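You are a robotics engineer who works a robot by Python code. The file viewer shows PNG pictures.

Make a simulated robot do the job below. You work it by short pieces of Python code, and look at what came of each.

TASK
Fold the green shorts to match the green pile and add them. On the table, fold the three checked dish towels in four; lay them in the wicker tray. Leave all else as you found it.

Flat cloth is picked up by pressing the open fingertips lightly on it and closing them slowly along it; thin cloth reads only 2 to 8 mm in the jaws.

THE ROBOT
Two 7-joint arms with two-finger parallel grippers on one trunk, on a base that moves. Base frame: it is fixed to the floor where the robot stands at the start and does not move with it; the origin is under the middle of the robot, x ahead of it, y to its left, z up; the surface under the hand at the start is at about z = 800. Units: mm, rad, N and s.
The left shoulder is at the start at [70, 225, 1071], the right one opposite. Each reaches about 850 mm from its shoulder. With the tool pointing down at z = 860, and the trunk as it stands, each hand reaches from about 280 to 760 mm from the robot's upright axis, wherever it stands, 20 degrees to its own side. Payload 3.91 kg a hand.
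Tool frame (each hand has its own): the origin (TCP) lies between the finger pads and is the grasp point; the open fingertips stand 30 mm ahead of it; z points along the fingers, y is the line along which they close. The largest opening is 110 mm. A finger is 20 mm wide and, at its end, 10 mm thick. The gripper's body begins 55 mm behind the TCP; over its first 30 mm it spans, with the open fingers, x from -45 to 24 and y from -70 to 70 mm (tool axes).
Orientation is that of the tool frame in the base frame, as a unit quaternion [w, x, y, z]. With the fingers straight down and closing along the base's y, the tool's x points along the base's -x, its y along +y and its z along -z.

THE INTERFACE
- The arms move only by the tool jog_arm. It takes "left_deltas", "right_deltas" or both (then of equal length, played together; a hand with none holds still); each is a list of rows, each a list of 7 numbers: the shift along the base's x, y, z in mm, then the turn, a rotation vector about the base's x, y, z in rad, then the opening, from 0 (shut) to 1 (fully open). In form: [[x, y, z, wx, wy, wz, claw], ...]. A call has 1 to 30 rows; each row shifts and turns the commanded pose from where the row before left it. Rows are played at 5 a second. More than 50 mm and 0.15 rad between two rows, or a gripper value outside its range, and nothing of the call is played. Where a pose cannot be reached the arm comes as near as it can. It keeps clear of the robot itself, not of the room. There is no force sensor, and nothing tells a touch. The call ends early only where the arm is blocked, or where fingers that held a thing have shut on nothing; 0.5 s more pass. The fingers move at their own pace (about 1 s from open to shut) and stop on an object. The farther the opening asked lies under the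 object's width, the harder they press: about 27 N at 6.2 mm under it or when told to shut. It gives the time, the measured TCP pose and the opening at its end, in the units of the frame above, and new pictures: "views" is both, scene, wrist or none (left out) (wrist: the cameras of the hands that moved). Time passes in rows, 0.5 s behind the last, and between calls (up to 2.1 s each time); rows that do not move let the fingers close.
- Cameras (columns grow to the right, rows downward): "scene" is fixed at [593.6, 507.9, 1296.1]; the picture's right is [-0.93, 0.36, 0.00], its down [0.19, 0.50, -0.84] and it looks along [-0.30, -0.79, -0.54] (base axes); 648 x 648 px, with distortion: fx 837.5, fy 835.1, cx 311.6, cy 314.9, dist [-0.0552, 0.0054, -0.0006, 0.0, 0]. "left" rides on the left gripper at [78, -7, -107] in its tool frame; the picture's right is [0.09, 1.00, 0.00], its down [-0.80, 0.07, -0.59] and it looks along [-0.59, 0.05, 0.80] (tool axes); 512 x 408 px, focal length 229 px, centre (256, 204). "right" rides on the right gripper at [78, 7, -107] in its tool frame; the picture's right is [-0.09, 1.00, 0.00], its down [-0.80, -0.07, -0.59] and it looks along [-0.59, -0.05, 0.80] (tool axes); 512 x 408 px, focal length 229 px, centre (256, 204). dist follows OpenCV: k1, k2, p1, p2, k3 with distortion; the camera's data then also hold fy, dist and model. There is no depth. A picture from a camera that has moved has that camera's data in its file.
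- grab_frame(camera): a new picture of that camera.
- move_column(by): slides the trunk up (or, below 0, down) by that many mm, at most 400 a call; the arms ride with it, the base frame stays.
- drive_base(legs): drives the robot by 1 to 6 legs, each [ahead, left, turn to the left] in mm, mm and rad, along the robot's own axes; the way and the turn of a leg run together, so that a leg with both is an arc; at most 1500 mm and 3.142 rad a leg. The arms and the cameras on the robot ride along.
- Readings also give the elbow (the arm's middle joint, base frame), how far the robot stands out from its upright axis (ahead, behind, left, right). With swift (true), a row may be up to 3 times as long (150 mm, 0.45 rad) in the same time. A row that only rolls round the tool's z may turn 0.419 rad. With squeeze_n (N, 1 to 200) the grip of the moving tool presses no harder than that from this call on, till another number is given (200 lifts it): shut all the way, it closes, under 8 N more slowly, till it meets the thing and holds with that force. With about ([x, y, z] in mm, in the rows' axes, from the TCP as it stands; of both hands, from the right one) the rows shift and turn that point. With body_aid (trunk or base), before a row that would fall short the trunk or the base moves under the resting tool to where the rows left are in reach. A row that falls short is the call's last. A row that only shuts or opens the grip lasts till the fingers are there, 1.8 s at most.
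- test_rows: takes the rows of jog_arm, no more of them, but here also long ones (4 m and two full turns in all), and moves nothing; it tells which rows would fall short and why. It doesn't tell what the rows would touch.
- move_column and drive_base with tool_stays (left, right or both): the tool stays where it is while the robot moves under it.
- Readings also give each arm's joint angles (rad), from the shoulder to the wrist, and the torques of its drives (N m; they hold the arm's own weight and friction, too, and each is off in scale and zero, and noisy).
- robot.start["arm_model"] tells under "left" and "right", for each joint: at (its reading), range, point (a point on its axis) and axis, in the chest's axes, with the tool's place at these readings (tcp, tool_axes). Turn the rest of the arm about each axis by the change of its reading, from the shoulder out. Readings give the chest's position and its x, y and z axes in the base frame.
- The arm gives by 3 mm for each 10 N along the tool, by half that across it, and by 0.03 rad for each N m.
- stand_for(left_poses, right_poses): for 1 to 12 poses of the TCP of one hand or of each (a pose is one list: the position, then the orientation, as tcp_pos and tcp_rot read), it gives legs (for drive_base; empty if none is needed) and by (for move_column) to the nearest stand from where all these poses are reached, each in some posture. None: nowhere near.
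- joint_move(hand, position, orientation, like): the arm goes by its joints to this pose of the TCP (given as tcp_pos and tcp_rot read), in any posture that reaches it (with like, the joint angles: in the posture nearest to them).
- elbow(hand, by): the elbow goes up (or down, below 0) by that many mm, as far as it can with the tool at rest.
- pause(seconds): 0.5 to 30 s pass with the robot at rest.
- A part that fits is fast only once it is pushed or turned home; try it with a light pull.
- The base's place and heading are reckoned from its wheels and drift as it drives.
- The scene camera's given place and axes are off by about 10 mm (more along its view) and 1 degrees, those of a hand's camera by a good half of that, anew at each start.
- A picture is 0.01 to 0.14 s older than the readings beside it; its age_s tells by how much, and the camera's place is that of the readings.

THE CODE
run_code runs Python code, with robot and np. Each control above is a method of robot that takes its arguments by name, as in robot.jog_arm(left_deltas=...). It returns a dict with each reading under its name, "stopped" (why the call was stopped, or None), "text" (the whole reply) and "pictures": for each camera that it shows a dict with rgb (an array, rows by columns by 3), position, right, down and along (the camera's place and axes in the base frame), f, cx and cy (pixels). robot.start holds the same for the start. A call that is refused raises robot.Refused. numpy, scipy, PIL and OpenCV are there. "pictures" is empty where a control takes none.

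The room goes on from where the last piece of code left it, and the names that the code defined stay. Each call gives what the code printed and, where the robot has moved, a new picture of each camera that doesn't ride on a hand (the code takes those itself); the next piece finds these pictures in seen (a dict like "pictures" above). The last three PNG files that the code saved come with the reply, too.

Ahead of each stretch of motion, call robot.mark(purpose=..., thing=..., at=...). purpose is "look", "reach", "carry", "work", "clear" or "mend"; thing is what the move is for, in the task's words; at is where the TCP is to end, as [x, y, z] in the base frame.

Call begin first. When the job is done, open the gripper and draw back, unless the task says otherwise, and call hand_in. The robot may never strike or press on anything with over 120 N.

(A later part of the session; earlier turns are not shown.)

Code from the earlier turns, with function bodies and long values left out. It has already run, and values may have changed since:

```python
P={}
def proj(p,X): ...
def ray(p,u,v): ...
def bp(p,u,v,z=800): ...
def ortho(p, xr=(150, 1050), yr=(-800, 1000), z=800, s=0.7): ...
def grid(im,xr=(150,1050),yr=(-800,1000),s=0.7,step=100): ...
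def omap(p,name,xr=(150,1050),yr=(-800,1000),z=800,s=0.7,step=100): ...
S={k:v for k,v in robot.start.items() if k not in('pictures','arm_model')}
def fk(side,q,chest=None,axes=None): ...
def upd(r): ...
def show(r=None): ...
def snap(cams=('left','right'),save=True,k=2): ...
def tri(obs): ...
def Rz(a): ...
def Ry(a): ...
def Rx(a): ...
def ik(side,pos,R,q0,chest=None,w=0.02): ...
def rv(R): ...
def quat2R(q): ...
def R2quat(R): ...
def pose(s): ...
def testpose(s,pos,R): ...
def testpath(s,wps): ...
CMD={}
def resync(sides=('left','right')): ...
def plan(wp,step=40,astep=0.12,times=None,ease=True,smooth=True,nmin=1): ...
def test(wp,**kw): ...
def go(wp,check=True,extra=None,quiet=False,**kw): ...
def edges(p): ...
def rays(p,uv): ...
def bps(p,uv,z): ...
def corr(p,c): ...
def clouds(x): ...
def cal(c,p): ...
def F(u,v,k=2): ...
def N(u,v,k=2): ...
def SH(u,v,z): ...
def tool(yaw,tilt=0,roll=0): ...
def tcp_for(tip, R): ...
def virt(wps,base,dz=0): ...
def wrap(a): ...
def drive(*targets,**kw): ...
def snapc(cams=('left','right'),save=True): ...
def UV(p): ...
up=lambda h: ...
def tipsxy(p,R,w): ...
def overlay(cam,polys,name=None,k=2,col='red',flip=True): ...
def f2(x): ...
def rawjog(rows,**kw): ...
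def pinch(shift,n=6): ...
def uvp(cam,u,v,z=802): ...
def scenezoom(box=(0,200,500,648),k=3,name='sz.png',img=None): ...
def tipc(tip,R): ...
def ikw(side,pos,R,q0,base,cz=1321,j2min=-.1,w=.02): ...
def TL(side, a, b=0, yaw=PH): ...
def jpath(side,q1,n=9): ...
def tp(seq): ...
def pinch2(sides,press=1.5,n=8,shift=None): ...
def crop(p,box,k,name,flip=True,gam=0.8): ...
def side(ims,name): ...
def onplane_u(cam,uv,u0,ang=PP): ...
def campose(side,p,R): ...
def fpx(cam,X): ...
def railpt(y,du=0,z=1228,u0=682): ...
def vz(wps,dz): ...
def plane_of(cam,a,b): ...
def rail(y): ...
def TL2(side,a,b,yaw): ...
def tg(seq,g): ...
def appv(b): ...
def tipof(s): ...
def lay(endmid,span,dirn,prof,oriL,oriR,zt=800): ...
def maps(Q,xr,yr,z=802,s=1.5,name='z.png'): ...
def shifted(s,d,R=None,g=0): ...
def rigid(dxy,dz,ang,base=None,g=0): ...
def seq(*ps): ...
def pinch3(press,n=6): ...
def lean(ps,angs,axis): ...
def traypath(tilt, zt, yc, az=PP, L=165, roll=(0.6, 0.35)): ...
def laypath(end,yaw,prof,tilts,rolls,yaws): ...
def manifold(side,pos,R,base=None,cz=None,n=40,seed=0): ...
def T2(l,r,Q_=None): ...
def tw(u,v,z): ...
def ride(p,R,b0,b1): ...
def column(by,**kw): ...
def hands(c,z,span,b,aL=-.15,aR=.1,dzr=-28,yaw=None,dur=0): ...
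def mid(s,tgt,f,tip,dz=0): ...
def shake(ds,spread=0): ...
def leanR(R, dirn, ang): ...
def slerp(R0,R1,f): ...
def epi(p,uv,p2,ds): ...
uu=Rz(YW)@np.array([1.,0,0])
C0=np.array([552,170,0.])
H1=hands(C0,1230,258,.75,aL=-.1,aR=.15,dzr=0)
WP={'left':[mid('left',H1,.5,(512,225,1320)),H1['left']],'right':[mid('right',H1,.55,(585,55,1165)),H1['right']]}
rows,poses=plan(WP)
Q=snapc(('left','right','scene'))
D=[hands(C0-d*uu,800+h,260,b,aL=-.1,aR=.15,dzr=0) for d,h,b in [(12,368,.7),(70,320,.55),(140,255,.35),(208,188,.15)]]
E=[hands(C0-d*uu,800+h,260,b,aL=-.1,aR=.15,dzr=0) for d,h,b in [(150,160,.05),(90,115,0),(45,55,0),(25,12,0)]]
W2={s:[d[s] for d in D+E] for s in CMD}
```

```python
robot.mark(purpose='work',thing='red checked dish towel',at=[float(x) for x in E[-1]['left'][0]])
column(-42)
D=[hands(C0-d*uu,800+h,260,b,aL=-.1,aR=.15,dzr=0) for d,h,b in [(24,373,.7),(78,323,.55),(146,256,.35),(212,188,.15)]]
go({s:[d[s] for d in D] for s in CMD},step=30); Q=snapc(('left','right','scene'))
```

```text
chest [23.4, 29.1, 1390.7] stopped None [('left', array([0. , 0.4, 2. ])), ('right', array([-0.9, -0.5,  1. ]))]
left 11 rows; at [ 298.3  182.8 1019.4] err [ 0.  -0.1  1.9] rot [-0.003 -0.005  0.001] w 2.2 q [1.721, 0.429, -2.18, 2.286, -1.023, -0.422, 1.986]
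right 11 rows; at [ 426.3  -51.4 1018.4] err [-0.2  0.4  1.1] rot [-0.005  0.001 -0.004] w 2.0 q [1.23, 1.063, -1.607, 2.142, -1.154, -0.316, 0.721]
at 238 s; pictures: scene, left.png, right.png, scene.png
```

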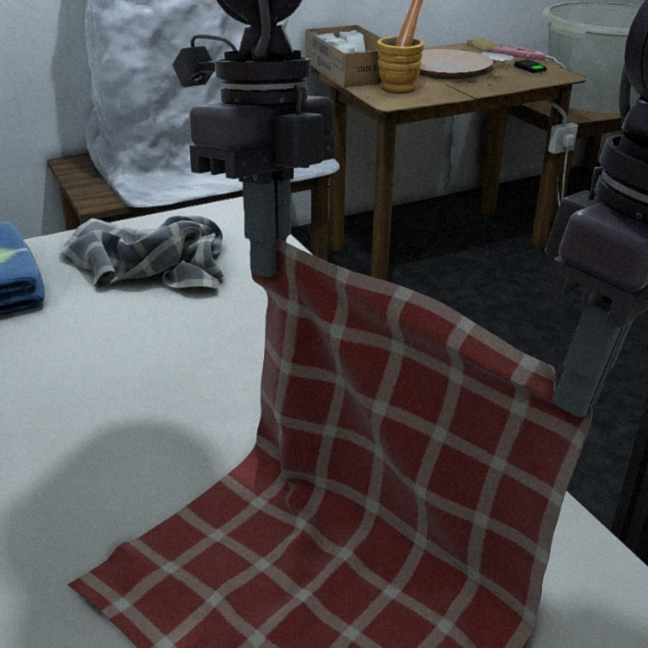

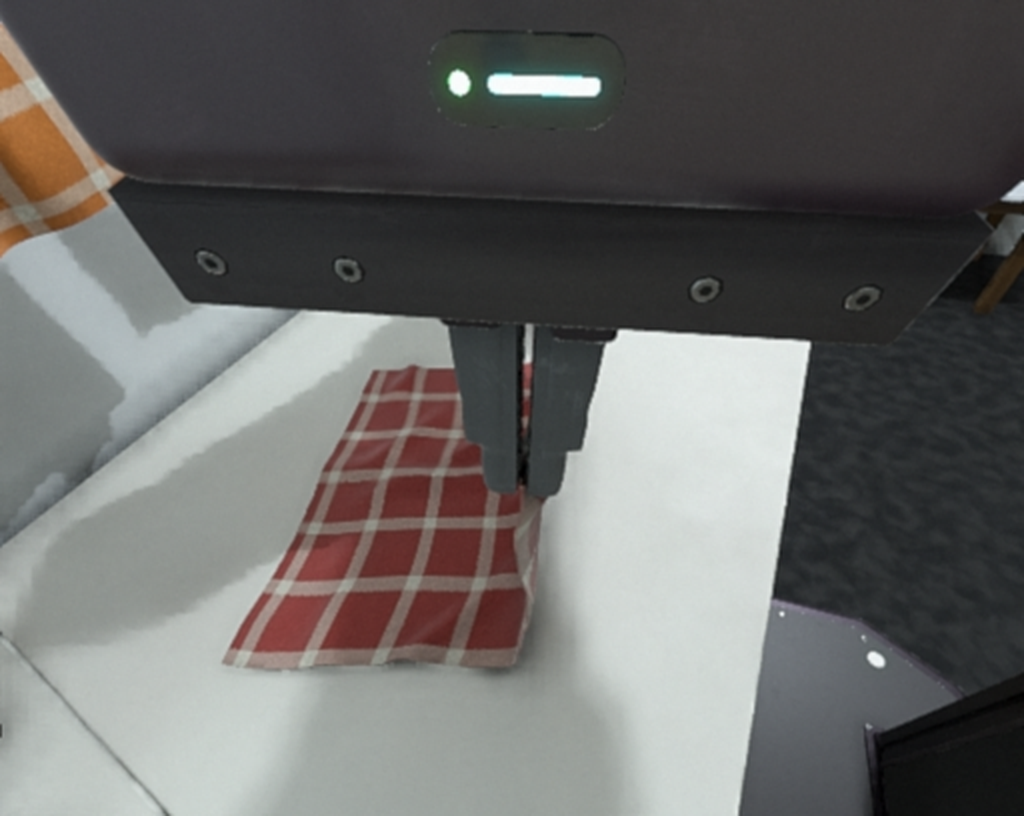

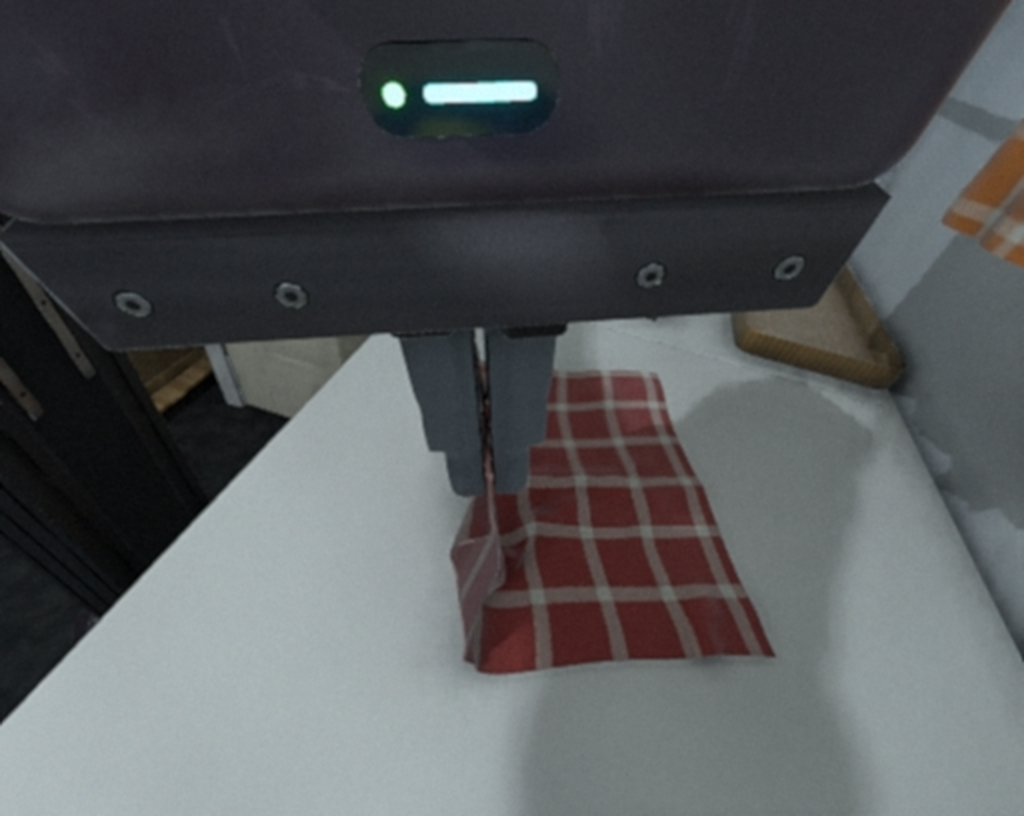

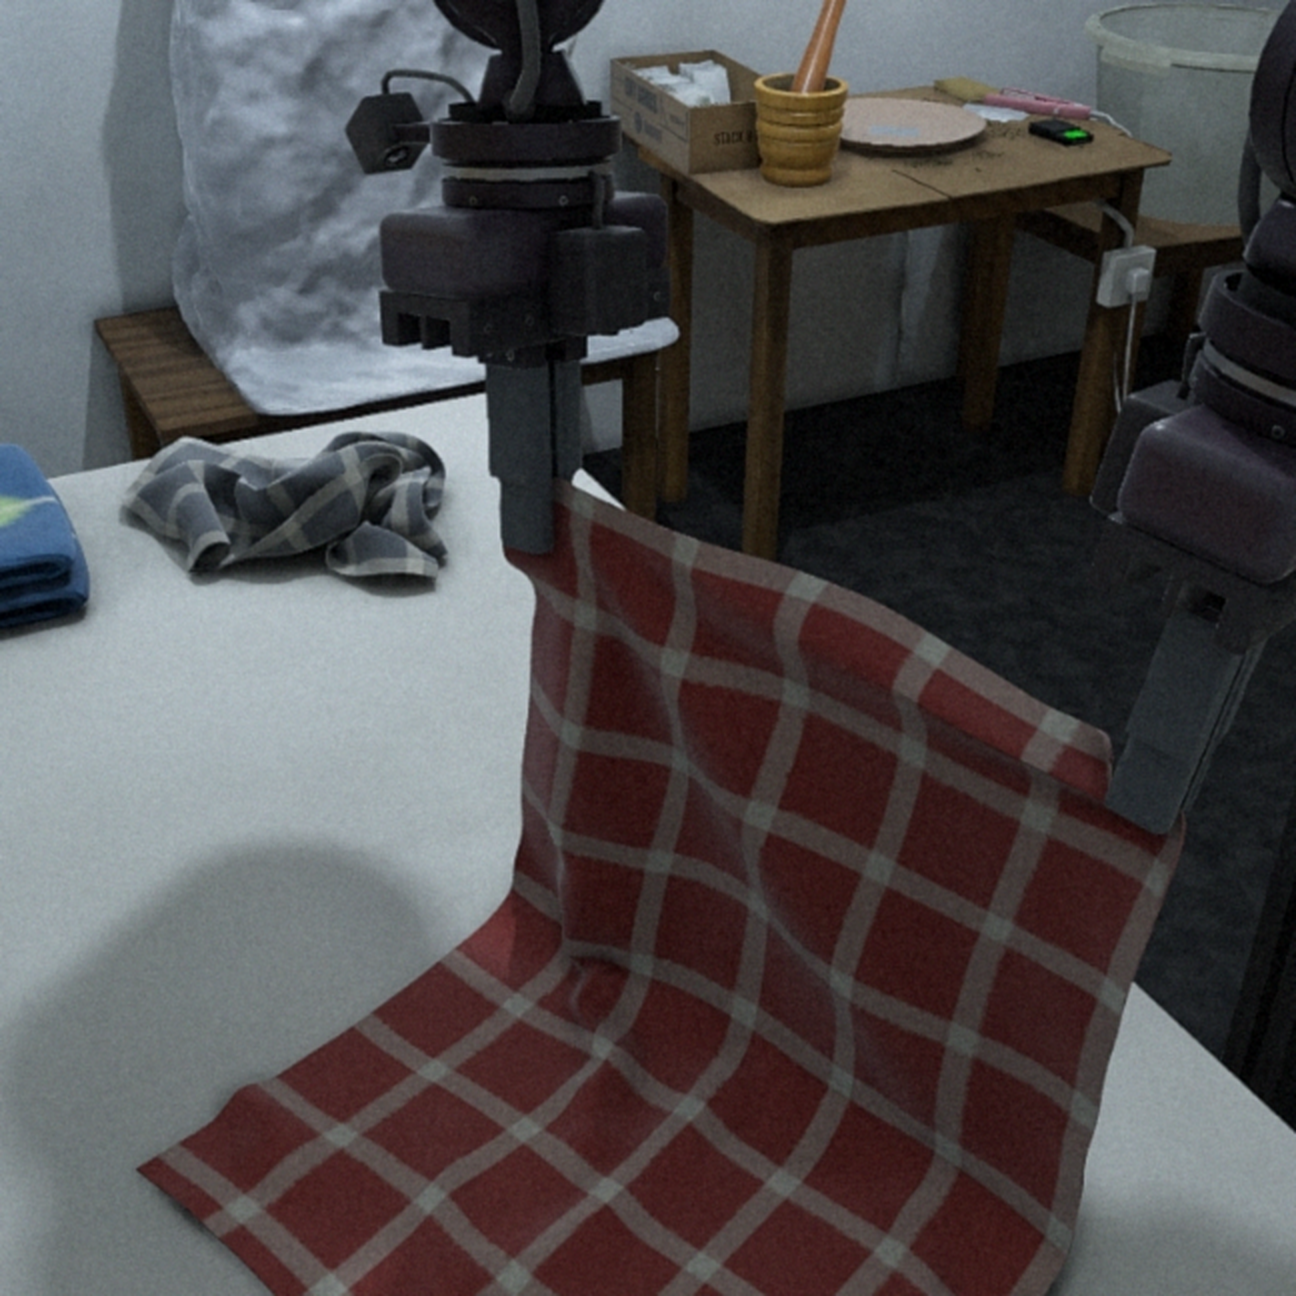

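```python
Bs=bp(Q['left'],*F(223,662),801.5); Bp=bp(Q['right'],*F(775,655),801.5)
print(Bs,bp(Q['right'],*F(656,373),801.5),Bp,bp(Q['left'],*F(372,370),801.5),np.linalg.norm(Bs-Bp))
sl=bp(Q['left'],*F(455,668),801.5); sr=bp(Q['right'],*F(545,668),801.5)
print('side dirs',np.arctan2(*(Bs-sl)[1::-1]),np.arctan2(*(Bp-sr)[1::-1]),'hem',np.arctan2(*(Bs-Bp)[1::-1])-np.pi/2)
ya=np.arctan2(*(Bs-Bp)[1::-1])-np.pi/2; ua=Rz(ya)@np.array([1.,0,0]); va=Rz(ya)@np.array([0,1.,0])
Le=Bs-37*ua-14*va; Re=Bp-31*ua+17*va; Le[2]=Re[2]=800
print(Le,Re,np.linalg.norm(Le-Re),(tipof('left')-Le)@ua,(tipof('right')-Re)@ua,(tipof('left')-Le)@va,(tipof('right')-Re)@va)
```

```text
[493.212 314.912 801.5  ] [495.612 312.939 801.5  ] [624.036  46.868 801.5  ] [622.831  51.199 801.5  ] 298.26585859459937
side dirs 0.5408181848311322 0.4886850443026931 hem 0.4540582988581834
[466.101 286.101 800.   ] [588.72   48.548 800.   ] 267.3331987806759 -191.4756335746091 -185.5349927111261 -21.88732588013894 -14.34713235499188
at 238 s; pictures: none, as the robot has not moved
```

```python
Ce=(Le+Re)/2; C1=(tipof('left')+tipof('right'))/2
uc=Ce-C1; uc[2]=0; uc/=np.linalg.norm(uc)
E=[hands(Ce-d*uc,800+h,261,b,aL=-.1,aR=.15,dzr=0,yaw=y) for d,h,b,y in [(130,166,.05,.49),(65,122,0,.475),(22,60,-.05,.46),(0,13,-.08,ya)]]
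go({s:[d[s] for d in E] for s in CMD},step=30); Q=snapc(('left','right','scene'))
```

```text
left 11 rows; at [471.7 288.7 843.4] err [0.7 0.4 0.6] rot [-0.005 -0.009 -0.002] w 2.2 q [1.3, 0.332, -2.194, 1.11, -0.757, 0.168, 1.1]
right 11 rows; at [591.   50.3 841.4] err [ 2.3  3.2 -1.2] rot [-0.009 -0.     0.004] w 2.0 q [1.115, -0.037, -2.009, 0.302, -1.035, 0.379, 0.291]
at 241 s; pictures: scene, left.png, right.png, scene.png
```

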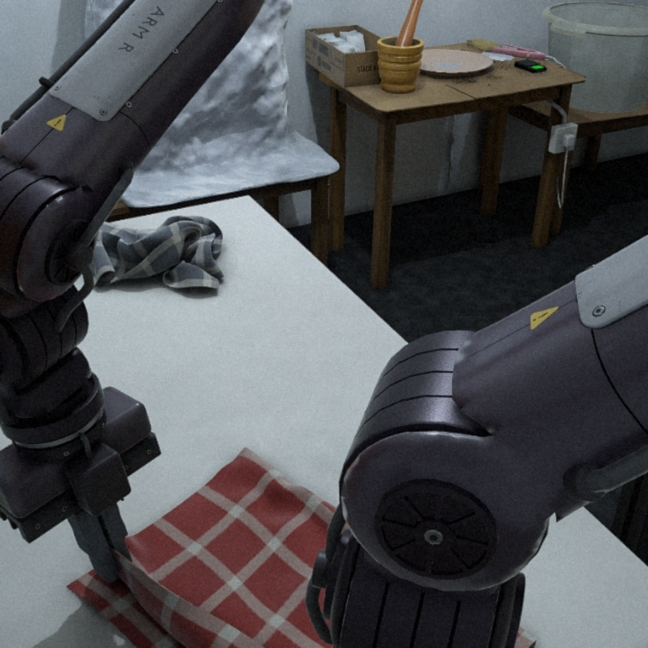

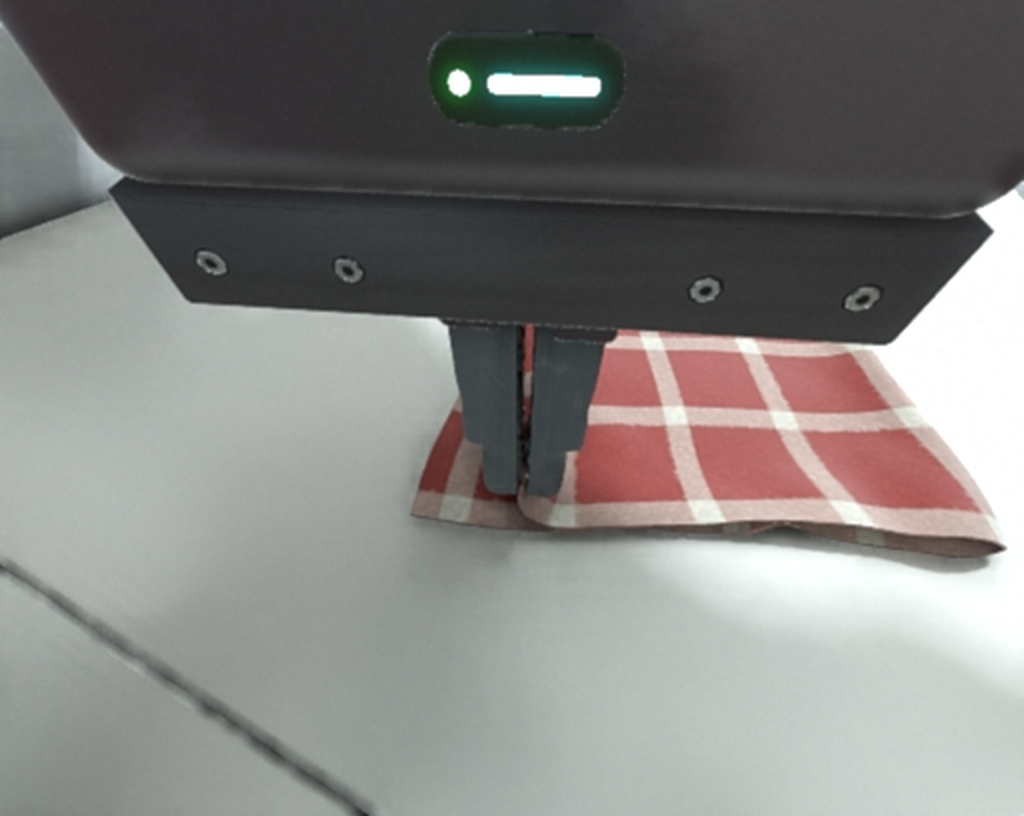

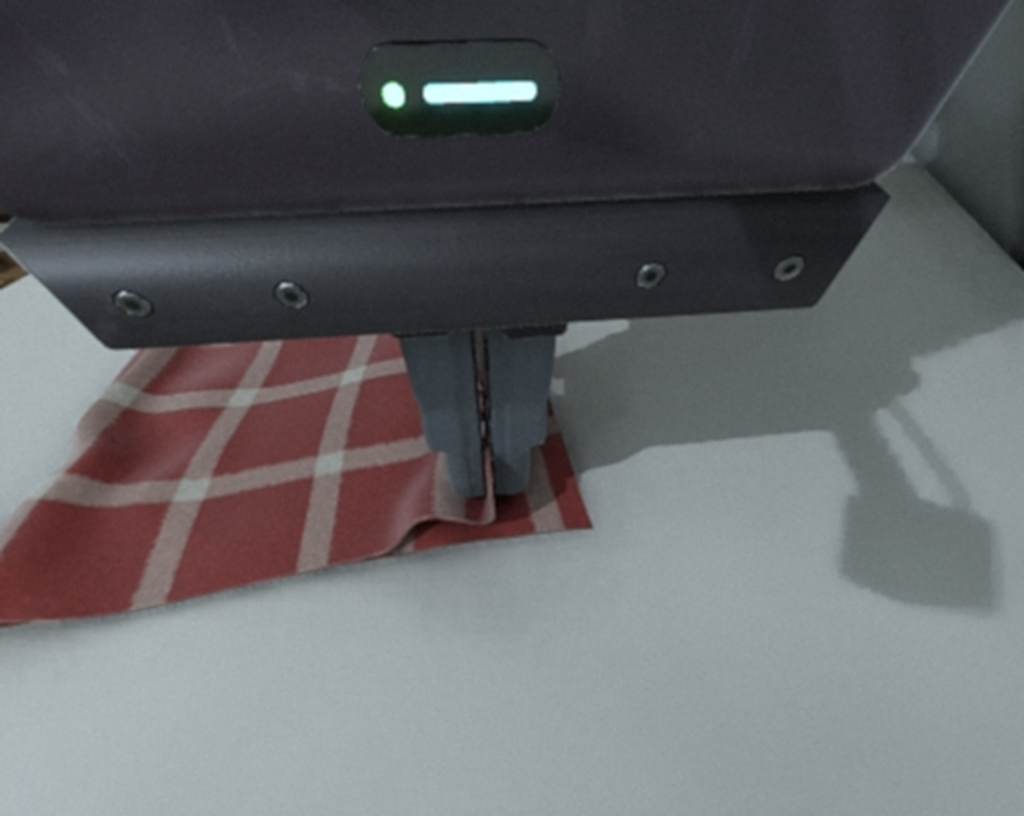

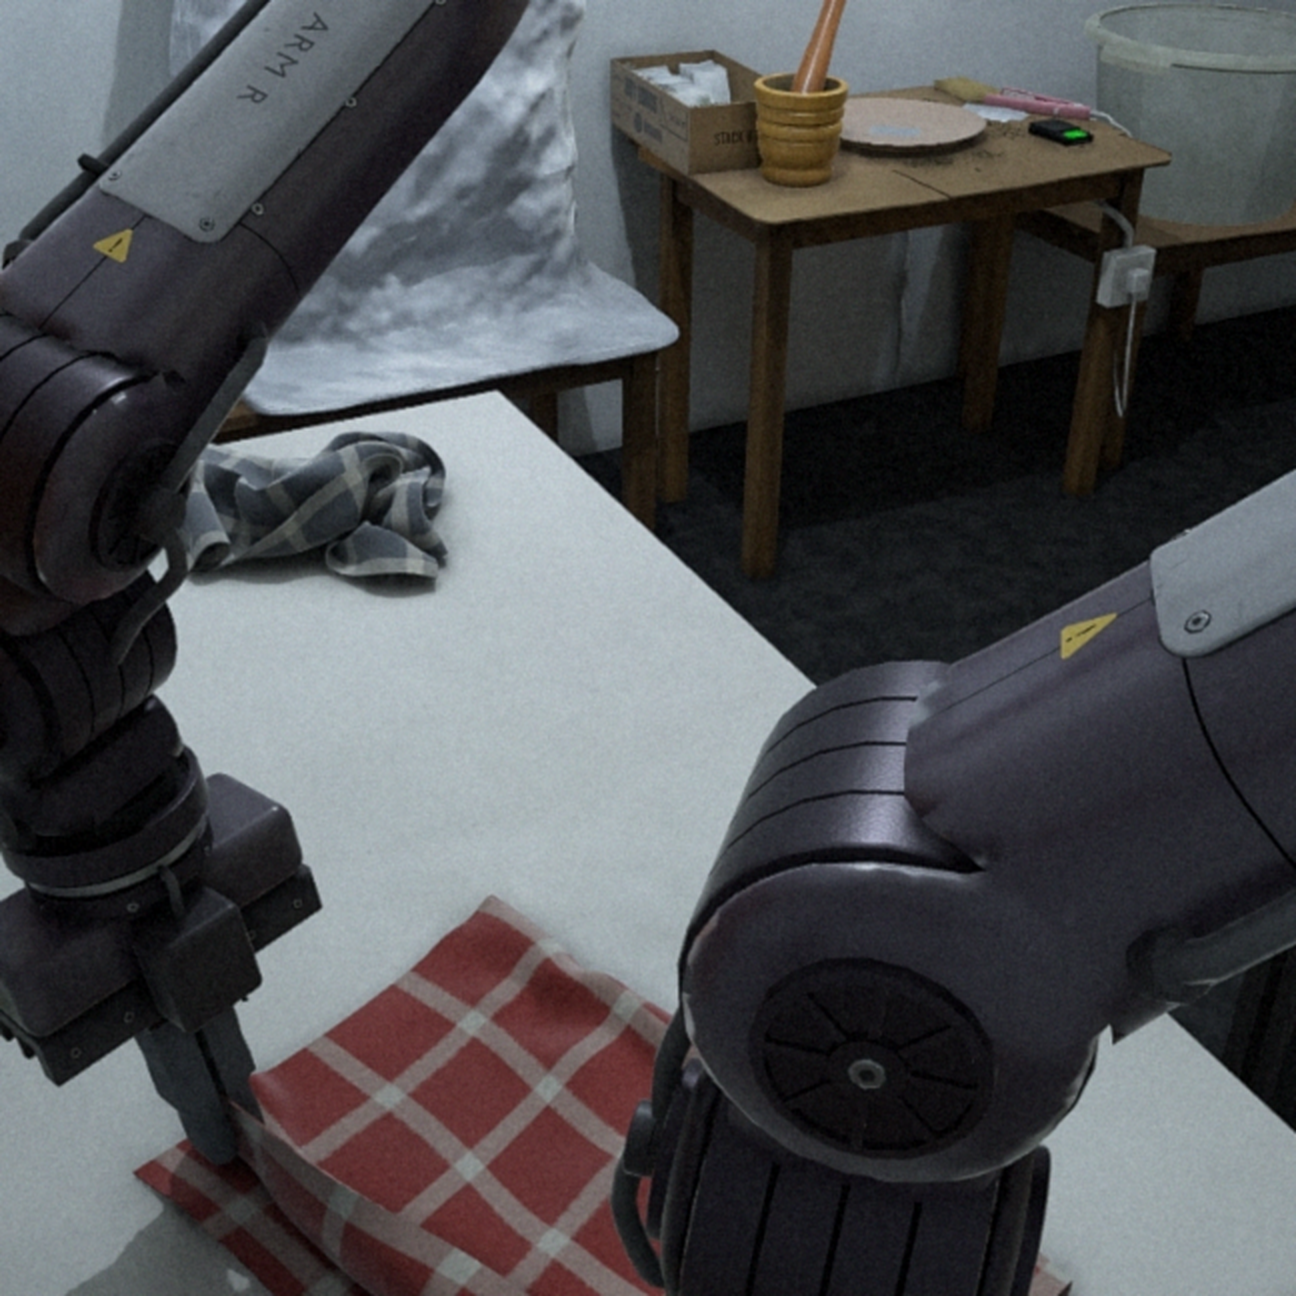

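```python
YF=.5; uf=Rz(YF)@np.array([1.,0,0]); vf=Rz(YF)@np.array([0,1.,0])
RN=tool(YF,.38); RFa=tool(YF-np.pi,-.08)
GN=np.array([403,94,0.]); GF=np.array([536,168,0.])
pl,Rl=CMD['left']; pr,Rr=CMD['right']
Lw=[(pl+4*uf,Rl,.3),(pl+10*uf+up(45),Rl,.42),(tcp_for(GF+up(945)+40*vf,slerp(Rl,RFa,.7)),slerp(Rl,RFa,.7),.5),(tcp_for(GF+up(960),RFa),RFa,.5)]
Rw=[(pr+up(2),Rr,.3),(pr+up(45),Rr,.42),(tcp_for(GN+up(945)-50*vf+30*uf,slerp(Rr,RN,.7)),slerp(Rr,RN,.7),.5),(tcp_for(GN+up(960),RN),RN,.5)]
WP={'left':Lw,'right':Rw}
t=test(WP,times=[2.5,2,8,4.5]); print(t)
if 'every row' in t:
    robot.mark(purpose='reach',thing='red checked dish towel',at=[float(x) for x in tcp_for(GF+up(802),RFa)])
    go(WP,times=[2.5,2,8,4.5]); Q=snapc(('left','right','scene'))
    maps(Q,(280,660),(-60,350),z=803,s=2)
```

```text
18 rows: every row is in reach
left 18 rows; at [543.1 172.2 991.8] err [0.5 0.6 1.1] rot [-0.005  0.002 -0.   ] w 55.0 q [1.646, 0.0, -2.213, 1.196, -0.977, 0.215, -0.056]
right 18 rows; at [400.2  93.7 992.3] err [-1.2  0.6  0.7] rot [0.002 0.003 0.   ] w 54.8 q [0.983, 0.494, -1.487, 1.97, -1.367, -0.899, 2.628]
at 247 s; pictures: scene, left.png, right.png, scene.png
```

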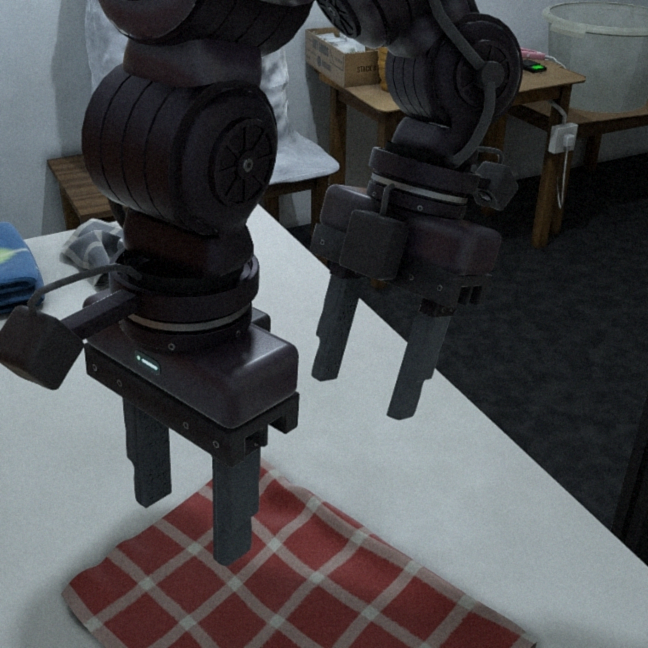

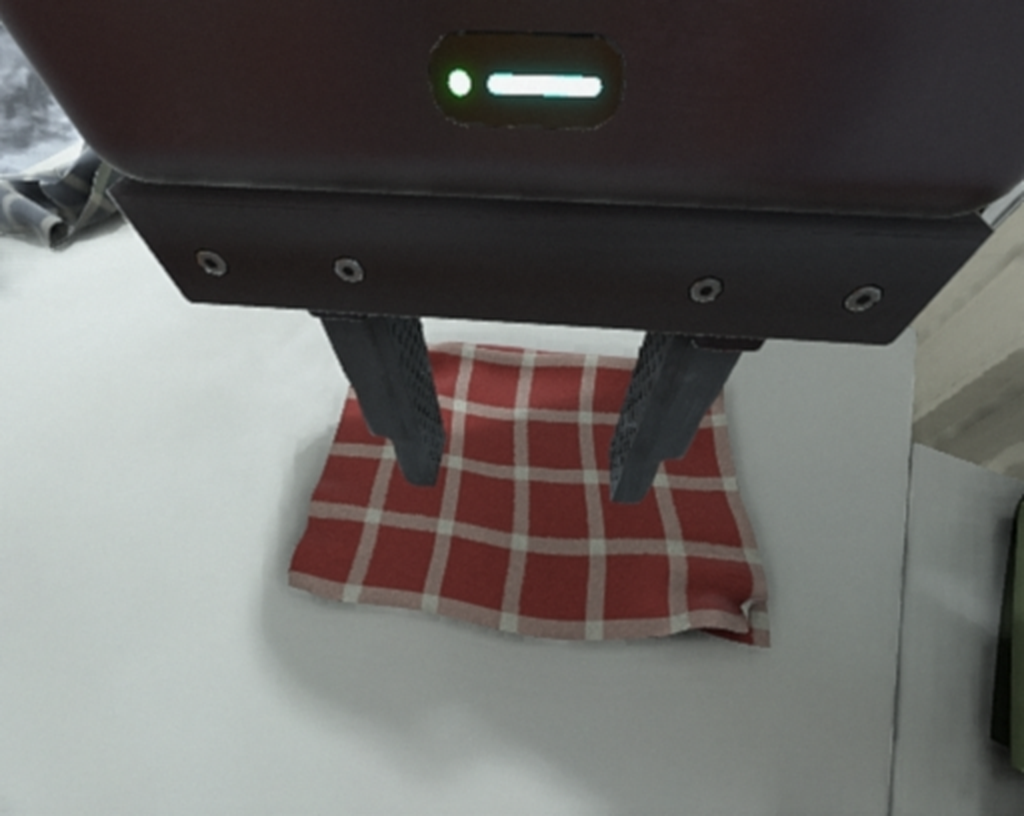

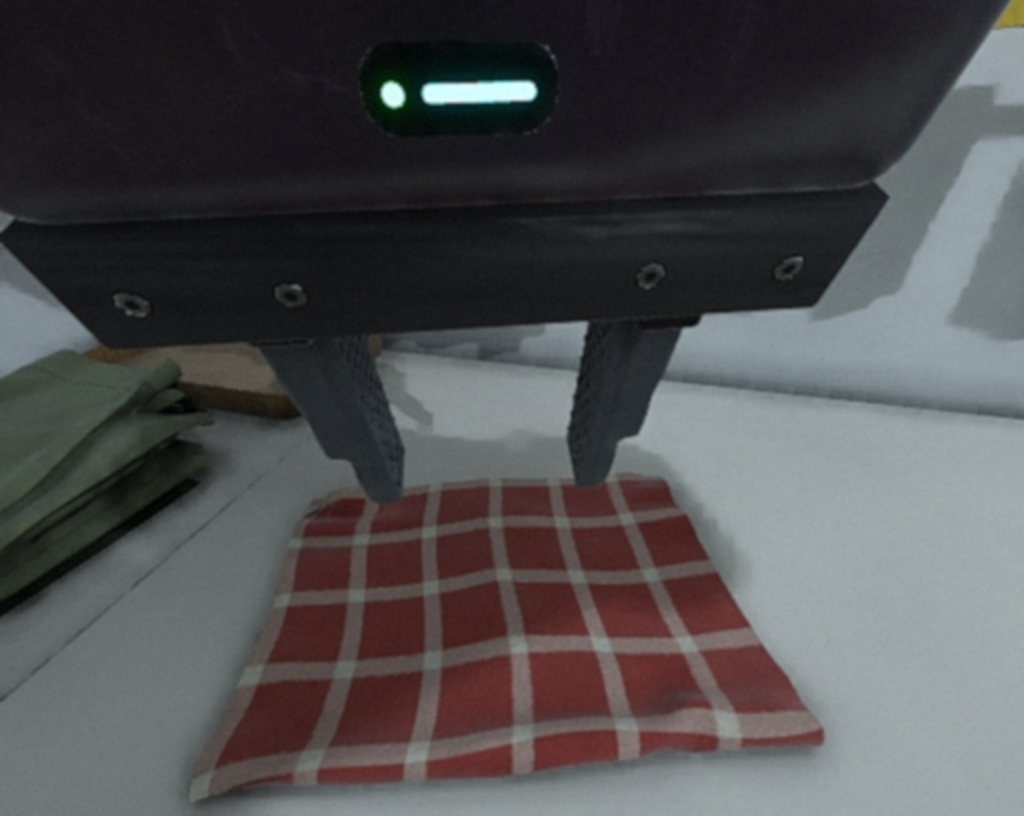

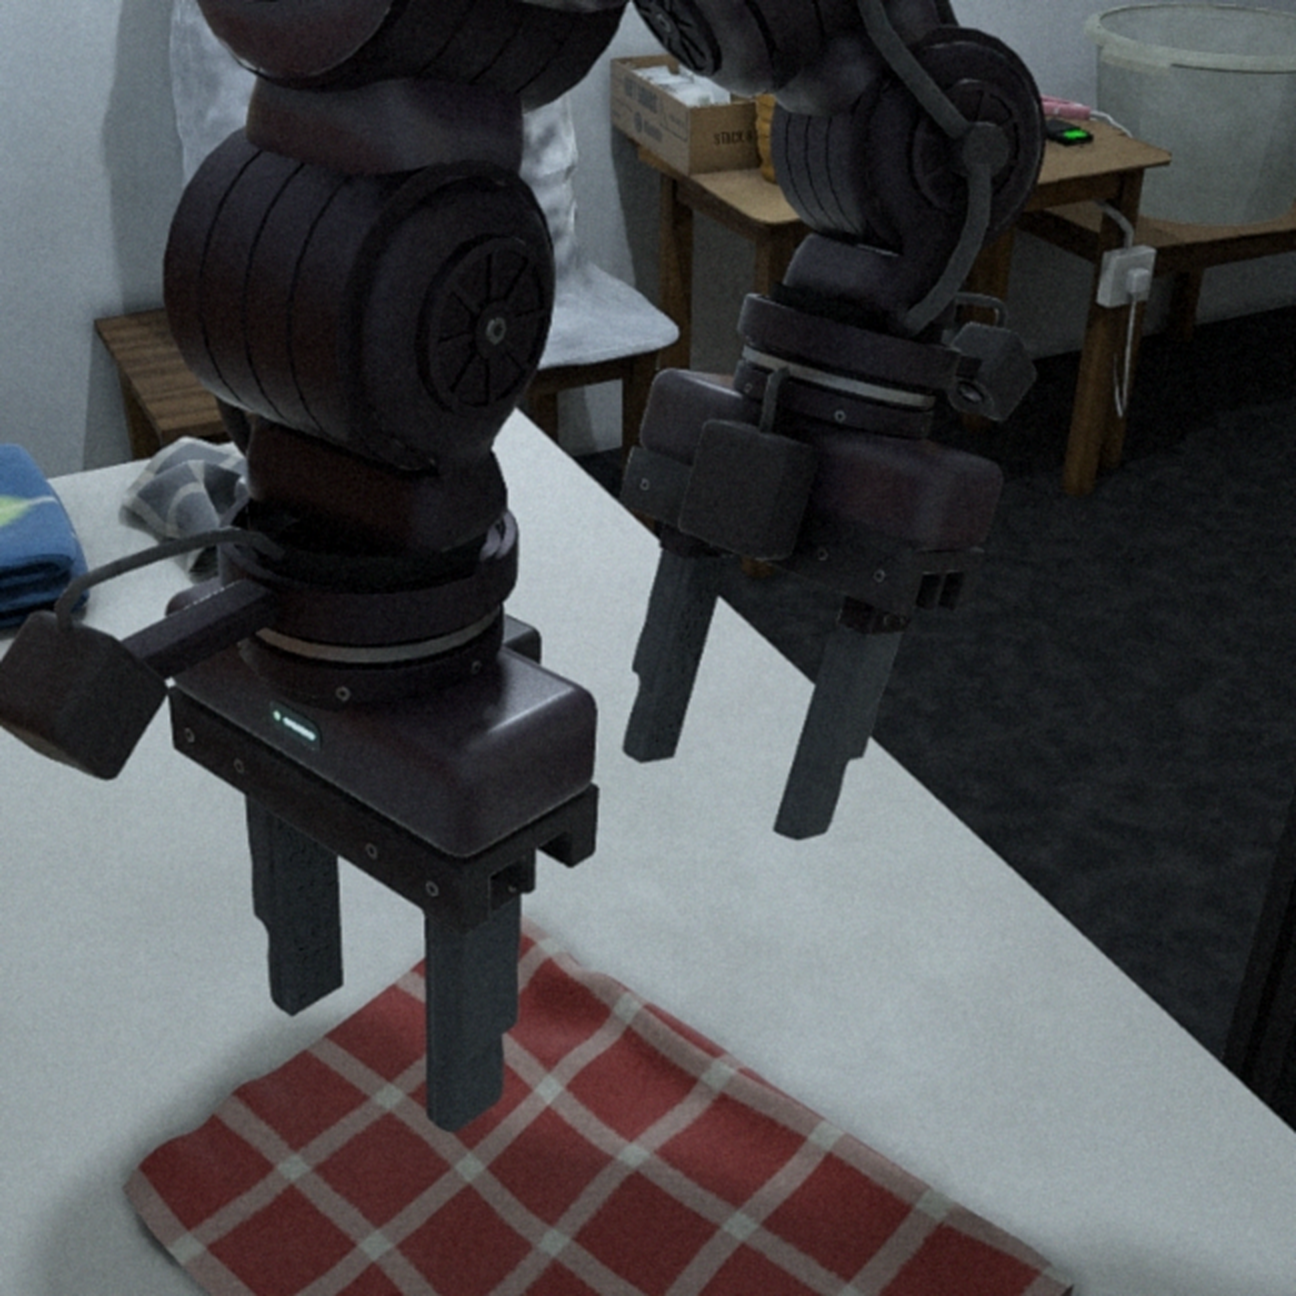

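```python
NL=bp(Q['right'],*F(193,798),805); NRr=bp(Q['right'],*F(824,740),805); FRr=bp(Q['left'],*F(289,580),803); FL=bp(Q['left'],*F(770,645),802)
print(NL,NRr,FRr,FL,np.linalg.norm(NL-NRr),np.linalg.norm(FL-FRr))
sN=bp(Q['right'],*F(523,773),805); sF=bp(Q['left'],*F(509,631),803); print('stripe',sN,sF,np.linalg.norm(sF-sN),np.arctan2(*(sF-sN)[1::-1]))
print('mids',(NL+NRr)/2,(FL+FRr)/2)
for l,r in [((509,622),(496,483)),((519,543),(496,521)),((521,472),(503,576)),((522,415),(517,645)),((527,358),(523,735))]: print(T2(l,r))
maps(Q,(280,660),(-60,350),z=803,s=2)
```

```text
[319.348 215.991 805.   ] [454.684 -48.069 805.   ] [629.804  54.084 803.   ] [497.135 314.798 802.   ] 296.7213711720726 292.53020230371965
stripe [386.524  80.387 805.   ] [576.063 185.313 803.   ] 216.65329629995108 0.5055891553101921
mids [387.016  83.961 805.   ] [563.469 184.441 802.5  ]
(array([571.7, 182. , 798.6]), [array([0.2, 0. ]), array([ 0.1, -0. ])])
(array([529.1, 161.3, 801.5]), [array([-0.2, -0. ]), array([-0.1,  0. ])])
(array([485.7, 134.9, 801.1]), [array([-0.6, -0. ]), array([-0.7,  0.1])])
(array([445. , 108. , 799.9]), [array([-0.2, -0. ]), array([-0.2,  0. ])])
(array([400.5,  84.7, 807.8]), [array([-0.8, -0.1]), array([-1.3,  0.2])])
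at 247 s; pictures: none, as the robot has not moved
```

```python
YF=.505; uf=Rz(YF)@np.array([1.,0,0]); vf=Rz(YF)@np.array([0,1.,0])
N0=np.array([386.5,80.4,0])+4.5*vf
RN=tool(YF,.36); RFa=tool(YF-np.pi,-.08)
GN=N0+17*uf; GF=N0+166*uf
column(-110)
off={s:(pose(s)[0]-CMD[s][0])*[1,1,0] for s in CMD}; print(off)
go({'left':[(tcp_for(GF+up(802.5),RFa)-off['left'],RFa,.5)],'right':[(tcp_for(GN+up(802.5),RN)-off['right'],RN,.5)]},times=[3.5])
Q=snapc(('left','right'))
```

```text
chest [23.6, 29.2, 1279.6] stopped None [('left', array([0.5, 0.7, 1.2])), ('right', array([-1.3,  0.8,  1.2]))]
{'left': array([0.456, 0.67 , 0.   ]), 'right': array([-1.284,  0.783,  0.   ])}
left 5 rows; at [535.6 167.9 834. ] err [-0.2  0.3  0.8] rot [-0.005  0.004 -0.005] w 55.0 q [1.541, -0.037, -2.251, 1.117, -0.923, 0.173, -0.068]
right 5 rows; at [398.2  91.9 835.4] err [-1.2  0.7  1.3] rot [-0.003  0.002  0.004] w 54.8 q [0.927, 0.51, -1.559, 1.878, -1.147, -0.927, 2.426]
at 250 s; pictures: scene, left.png, right.png
```

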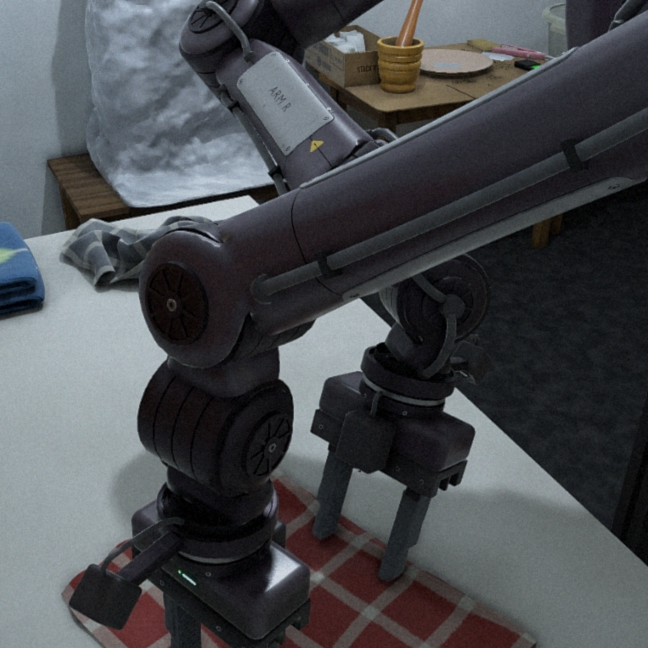

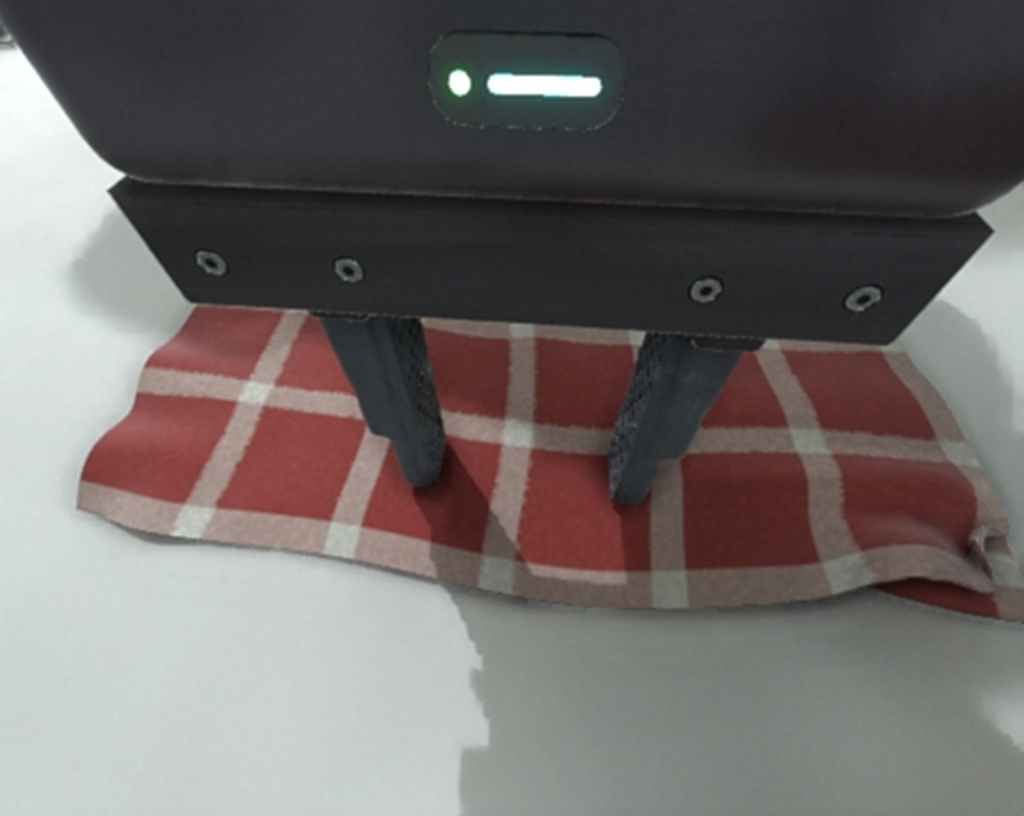

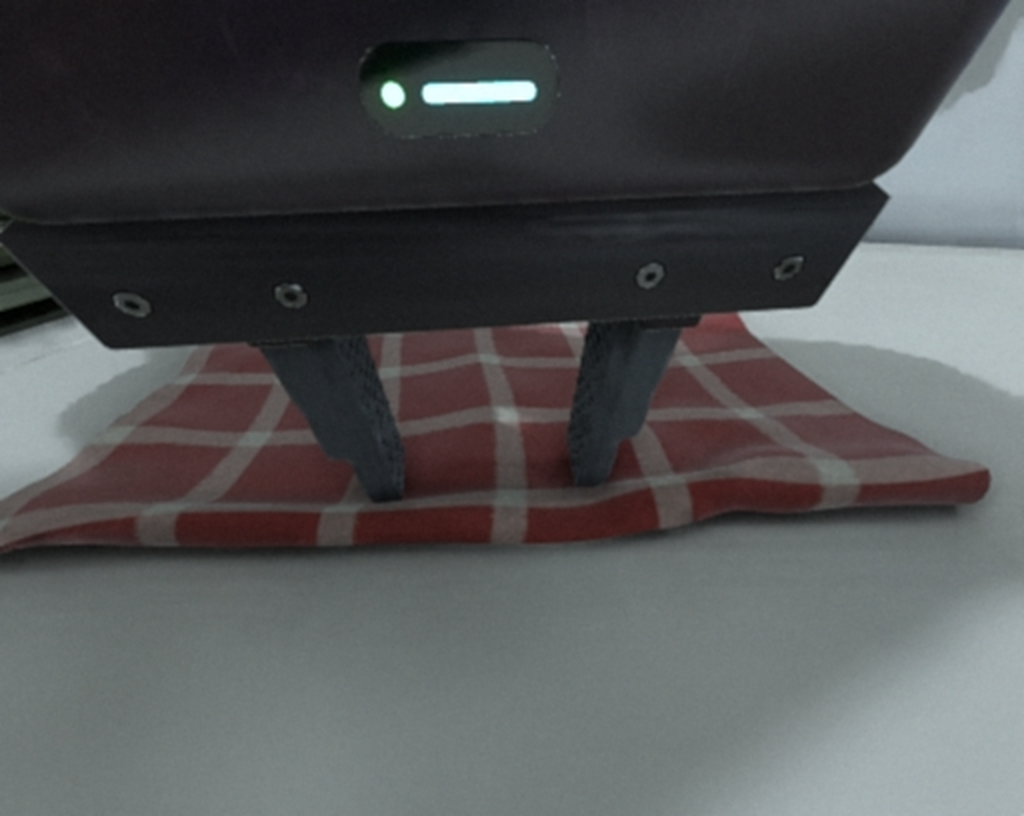

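```python
pinch3({'left':3.2,'right':2.8},n=8)
Q=snapc(('left','right'))
```

```text
time_s: 254.5
left_tcp_pos: [536.0, 167.8, 835.6]
left_tcp_rot: [-0.008, 0.968, 0.247, 0.038]
left_grip_width: 8.5
left_joint angles: [1.541, -0.038, -2.25, 1.114, -0.925, 0.175, -0.07]
left_joint torques: [16.93, -0.25, 4.49, -2.74, 0.23, -0.59, 0.11]
left_elbow: [327.0, 311.0, 1258.0]
right_tcp_pos: [398.1, 92.8, 834.2]
right_tcp_rot: [0.173, -0.248, 0.952, 0.046]
right_grip_width: 6.8
right_joint angles: [0.922, 0.511, -1.557, 1.873, -1.131, -0.925, 2.407]
right_joint torques: [16.04, 0.27, 3.77, 4.46, 0.14, -0.14, 0.07]
right_elbow: [382.0, -245.0, 1116.1]
left joints allow a turn about the tool's z of: [3.142, -5.236]
right joints allow a turn about the tool's z of: [3.84, -6.109]
trunk travel left (down, up): [-775.0, 165.0]
robot x, y, heading: [18.5, 30.8, 0.246]
stands out: [630.0, 260.0, 290.0, 420.0]
chest position: [22.7, 29.1, 1279.5]
chest axes: [[0.9696, 0.2446, -0.0035], [-0.2446, 0.9696, 0.0004], [0.0034, 0.0004, 1.0]]
stopped in row 8 (right hand): the held thing left the tool; the commanded pose is now the measured one
left at [536.  167.8 835.6] err [0. 0. 0.] w 8.5 stopped stopped in row 8 (right hand): the held thing left the tool; the commanded pose is now the measured one
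right at [398.1  92.8 834.2] err [0. 0. 0.] w 6.8 stopped stopped in row 8 (right hand): the held thing left the tool; the commanded pose is now the measured one
at 255 s; pictures: scene, left.png, right.png
```

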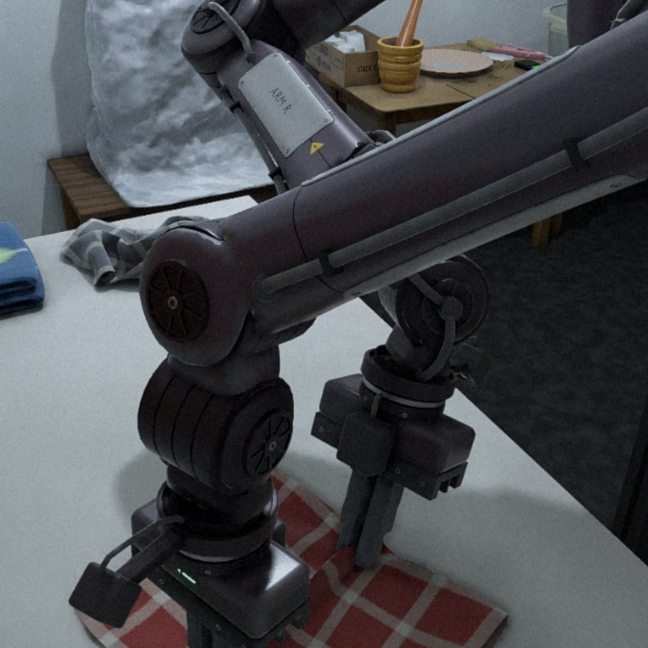

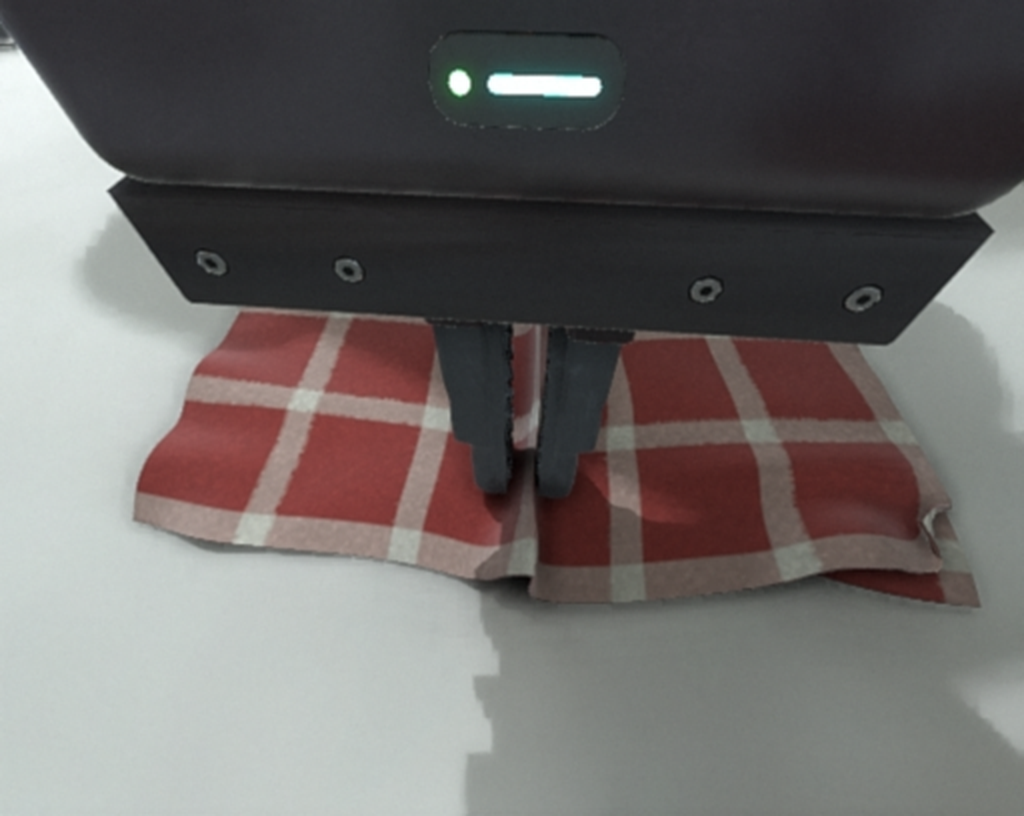

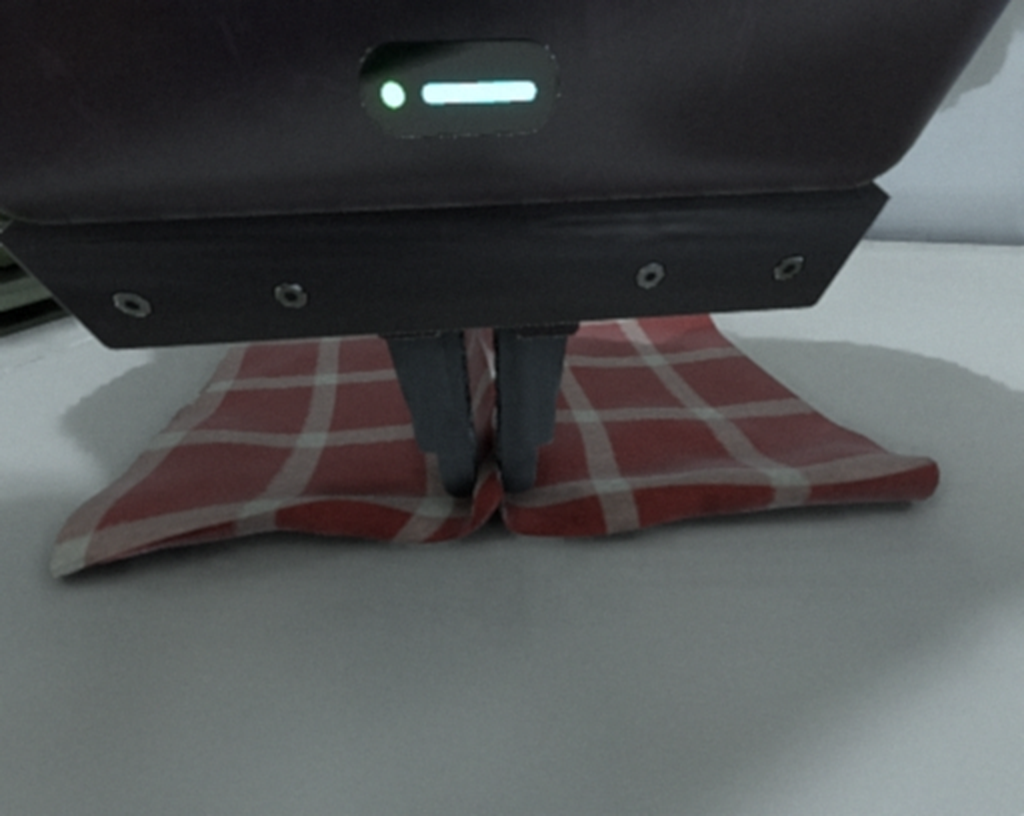

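```python
rawjog({s:[[0,0,-2.0,0,0,0,0],[0,0,0,0,0,0,0]] for s in CMD})
Q=snapc(('left','right'),save=False); crop(P['left'],(400,380,660,620),4,'a.png',gam=.6); crop(P['right'],(360,340,620,580),4,'b.png',gam=.6)
```

```text
left at [535.9 167.8 834.9] err [-0.1  0.   1.3] w 8.8 stopped None
right at [397.9  93.1 833.8] err [-0.2  0.3  1.6] w 3.2 stopped None
at 255 s; pictures: scene, a.png, b.png
```

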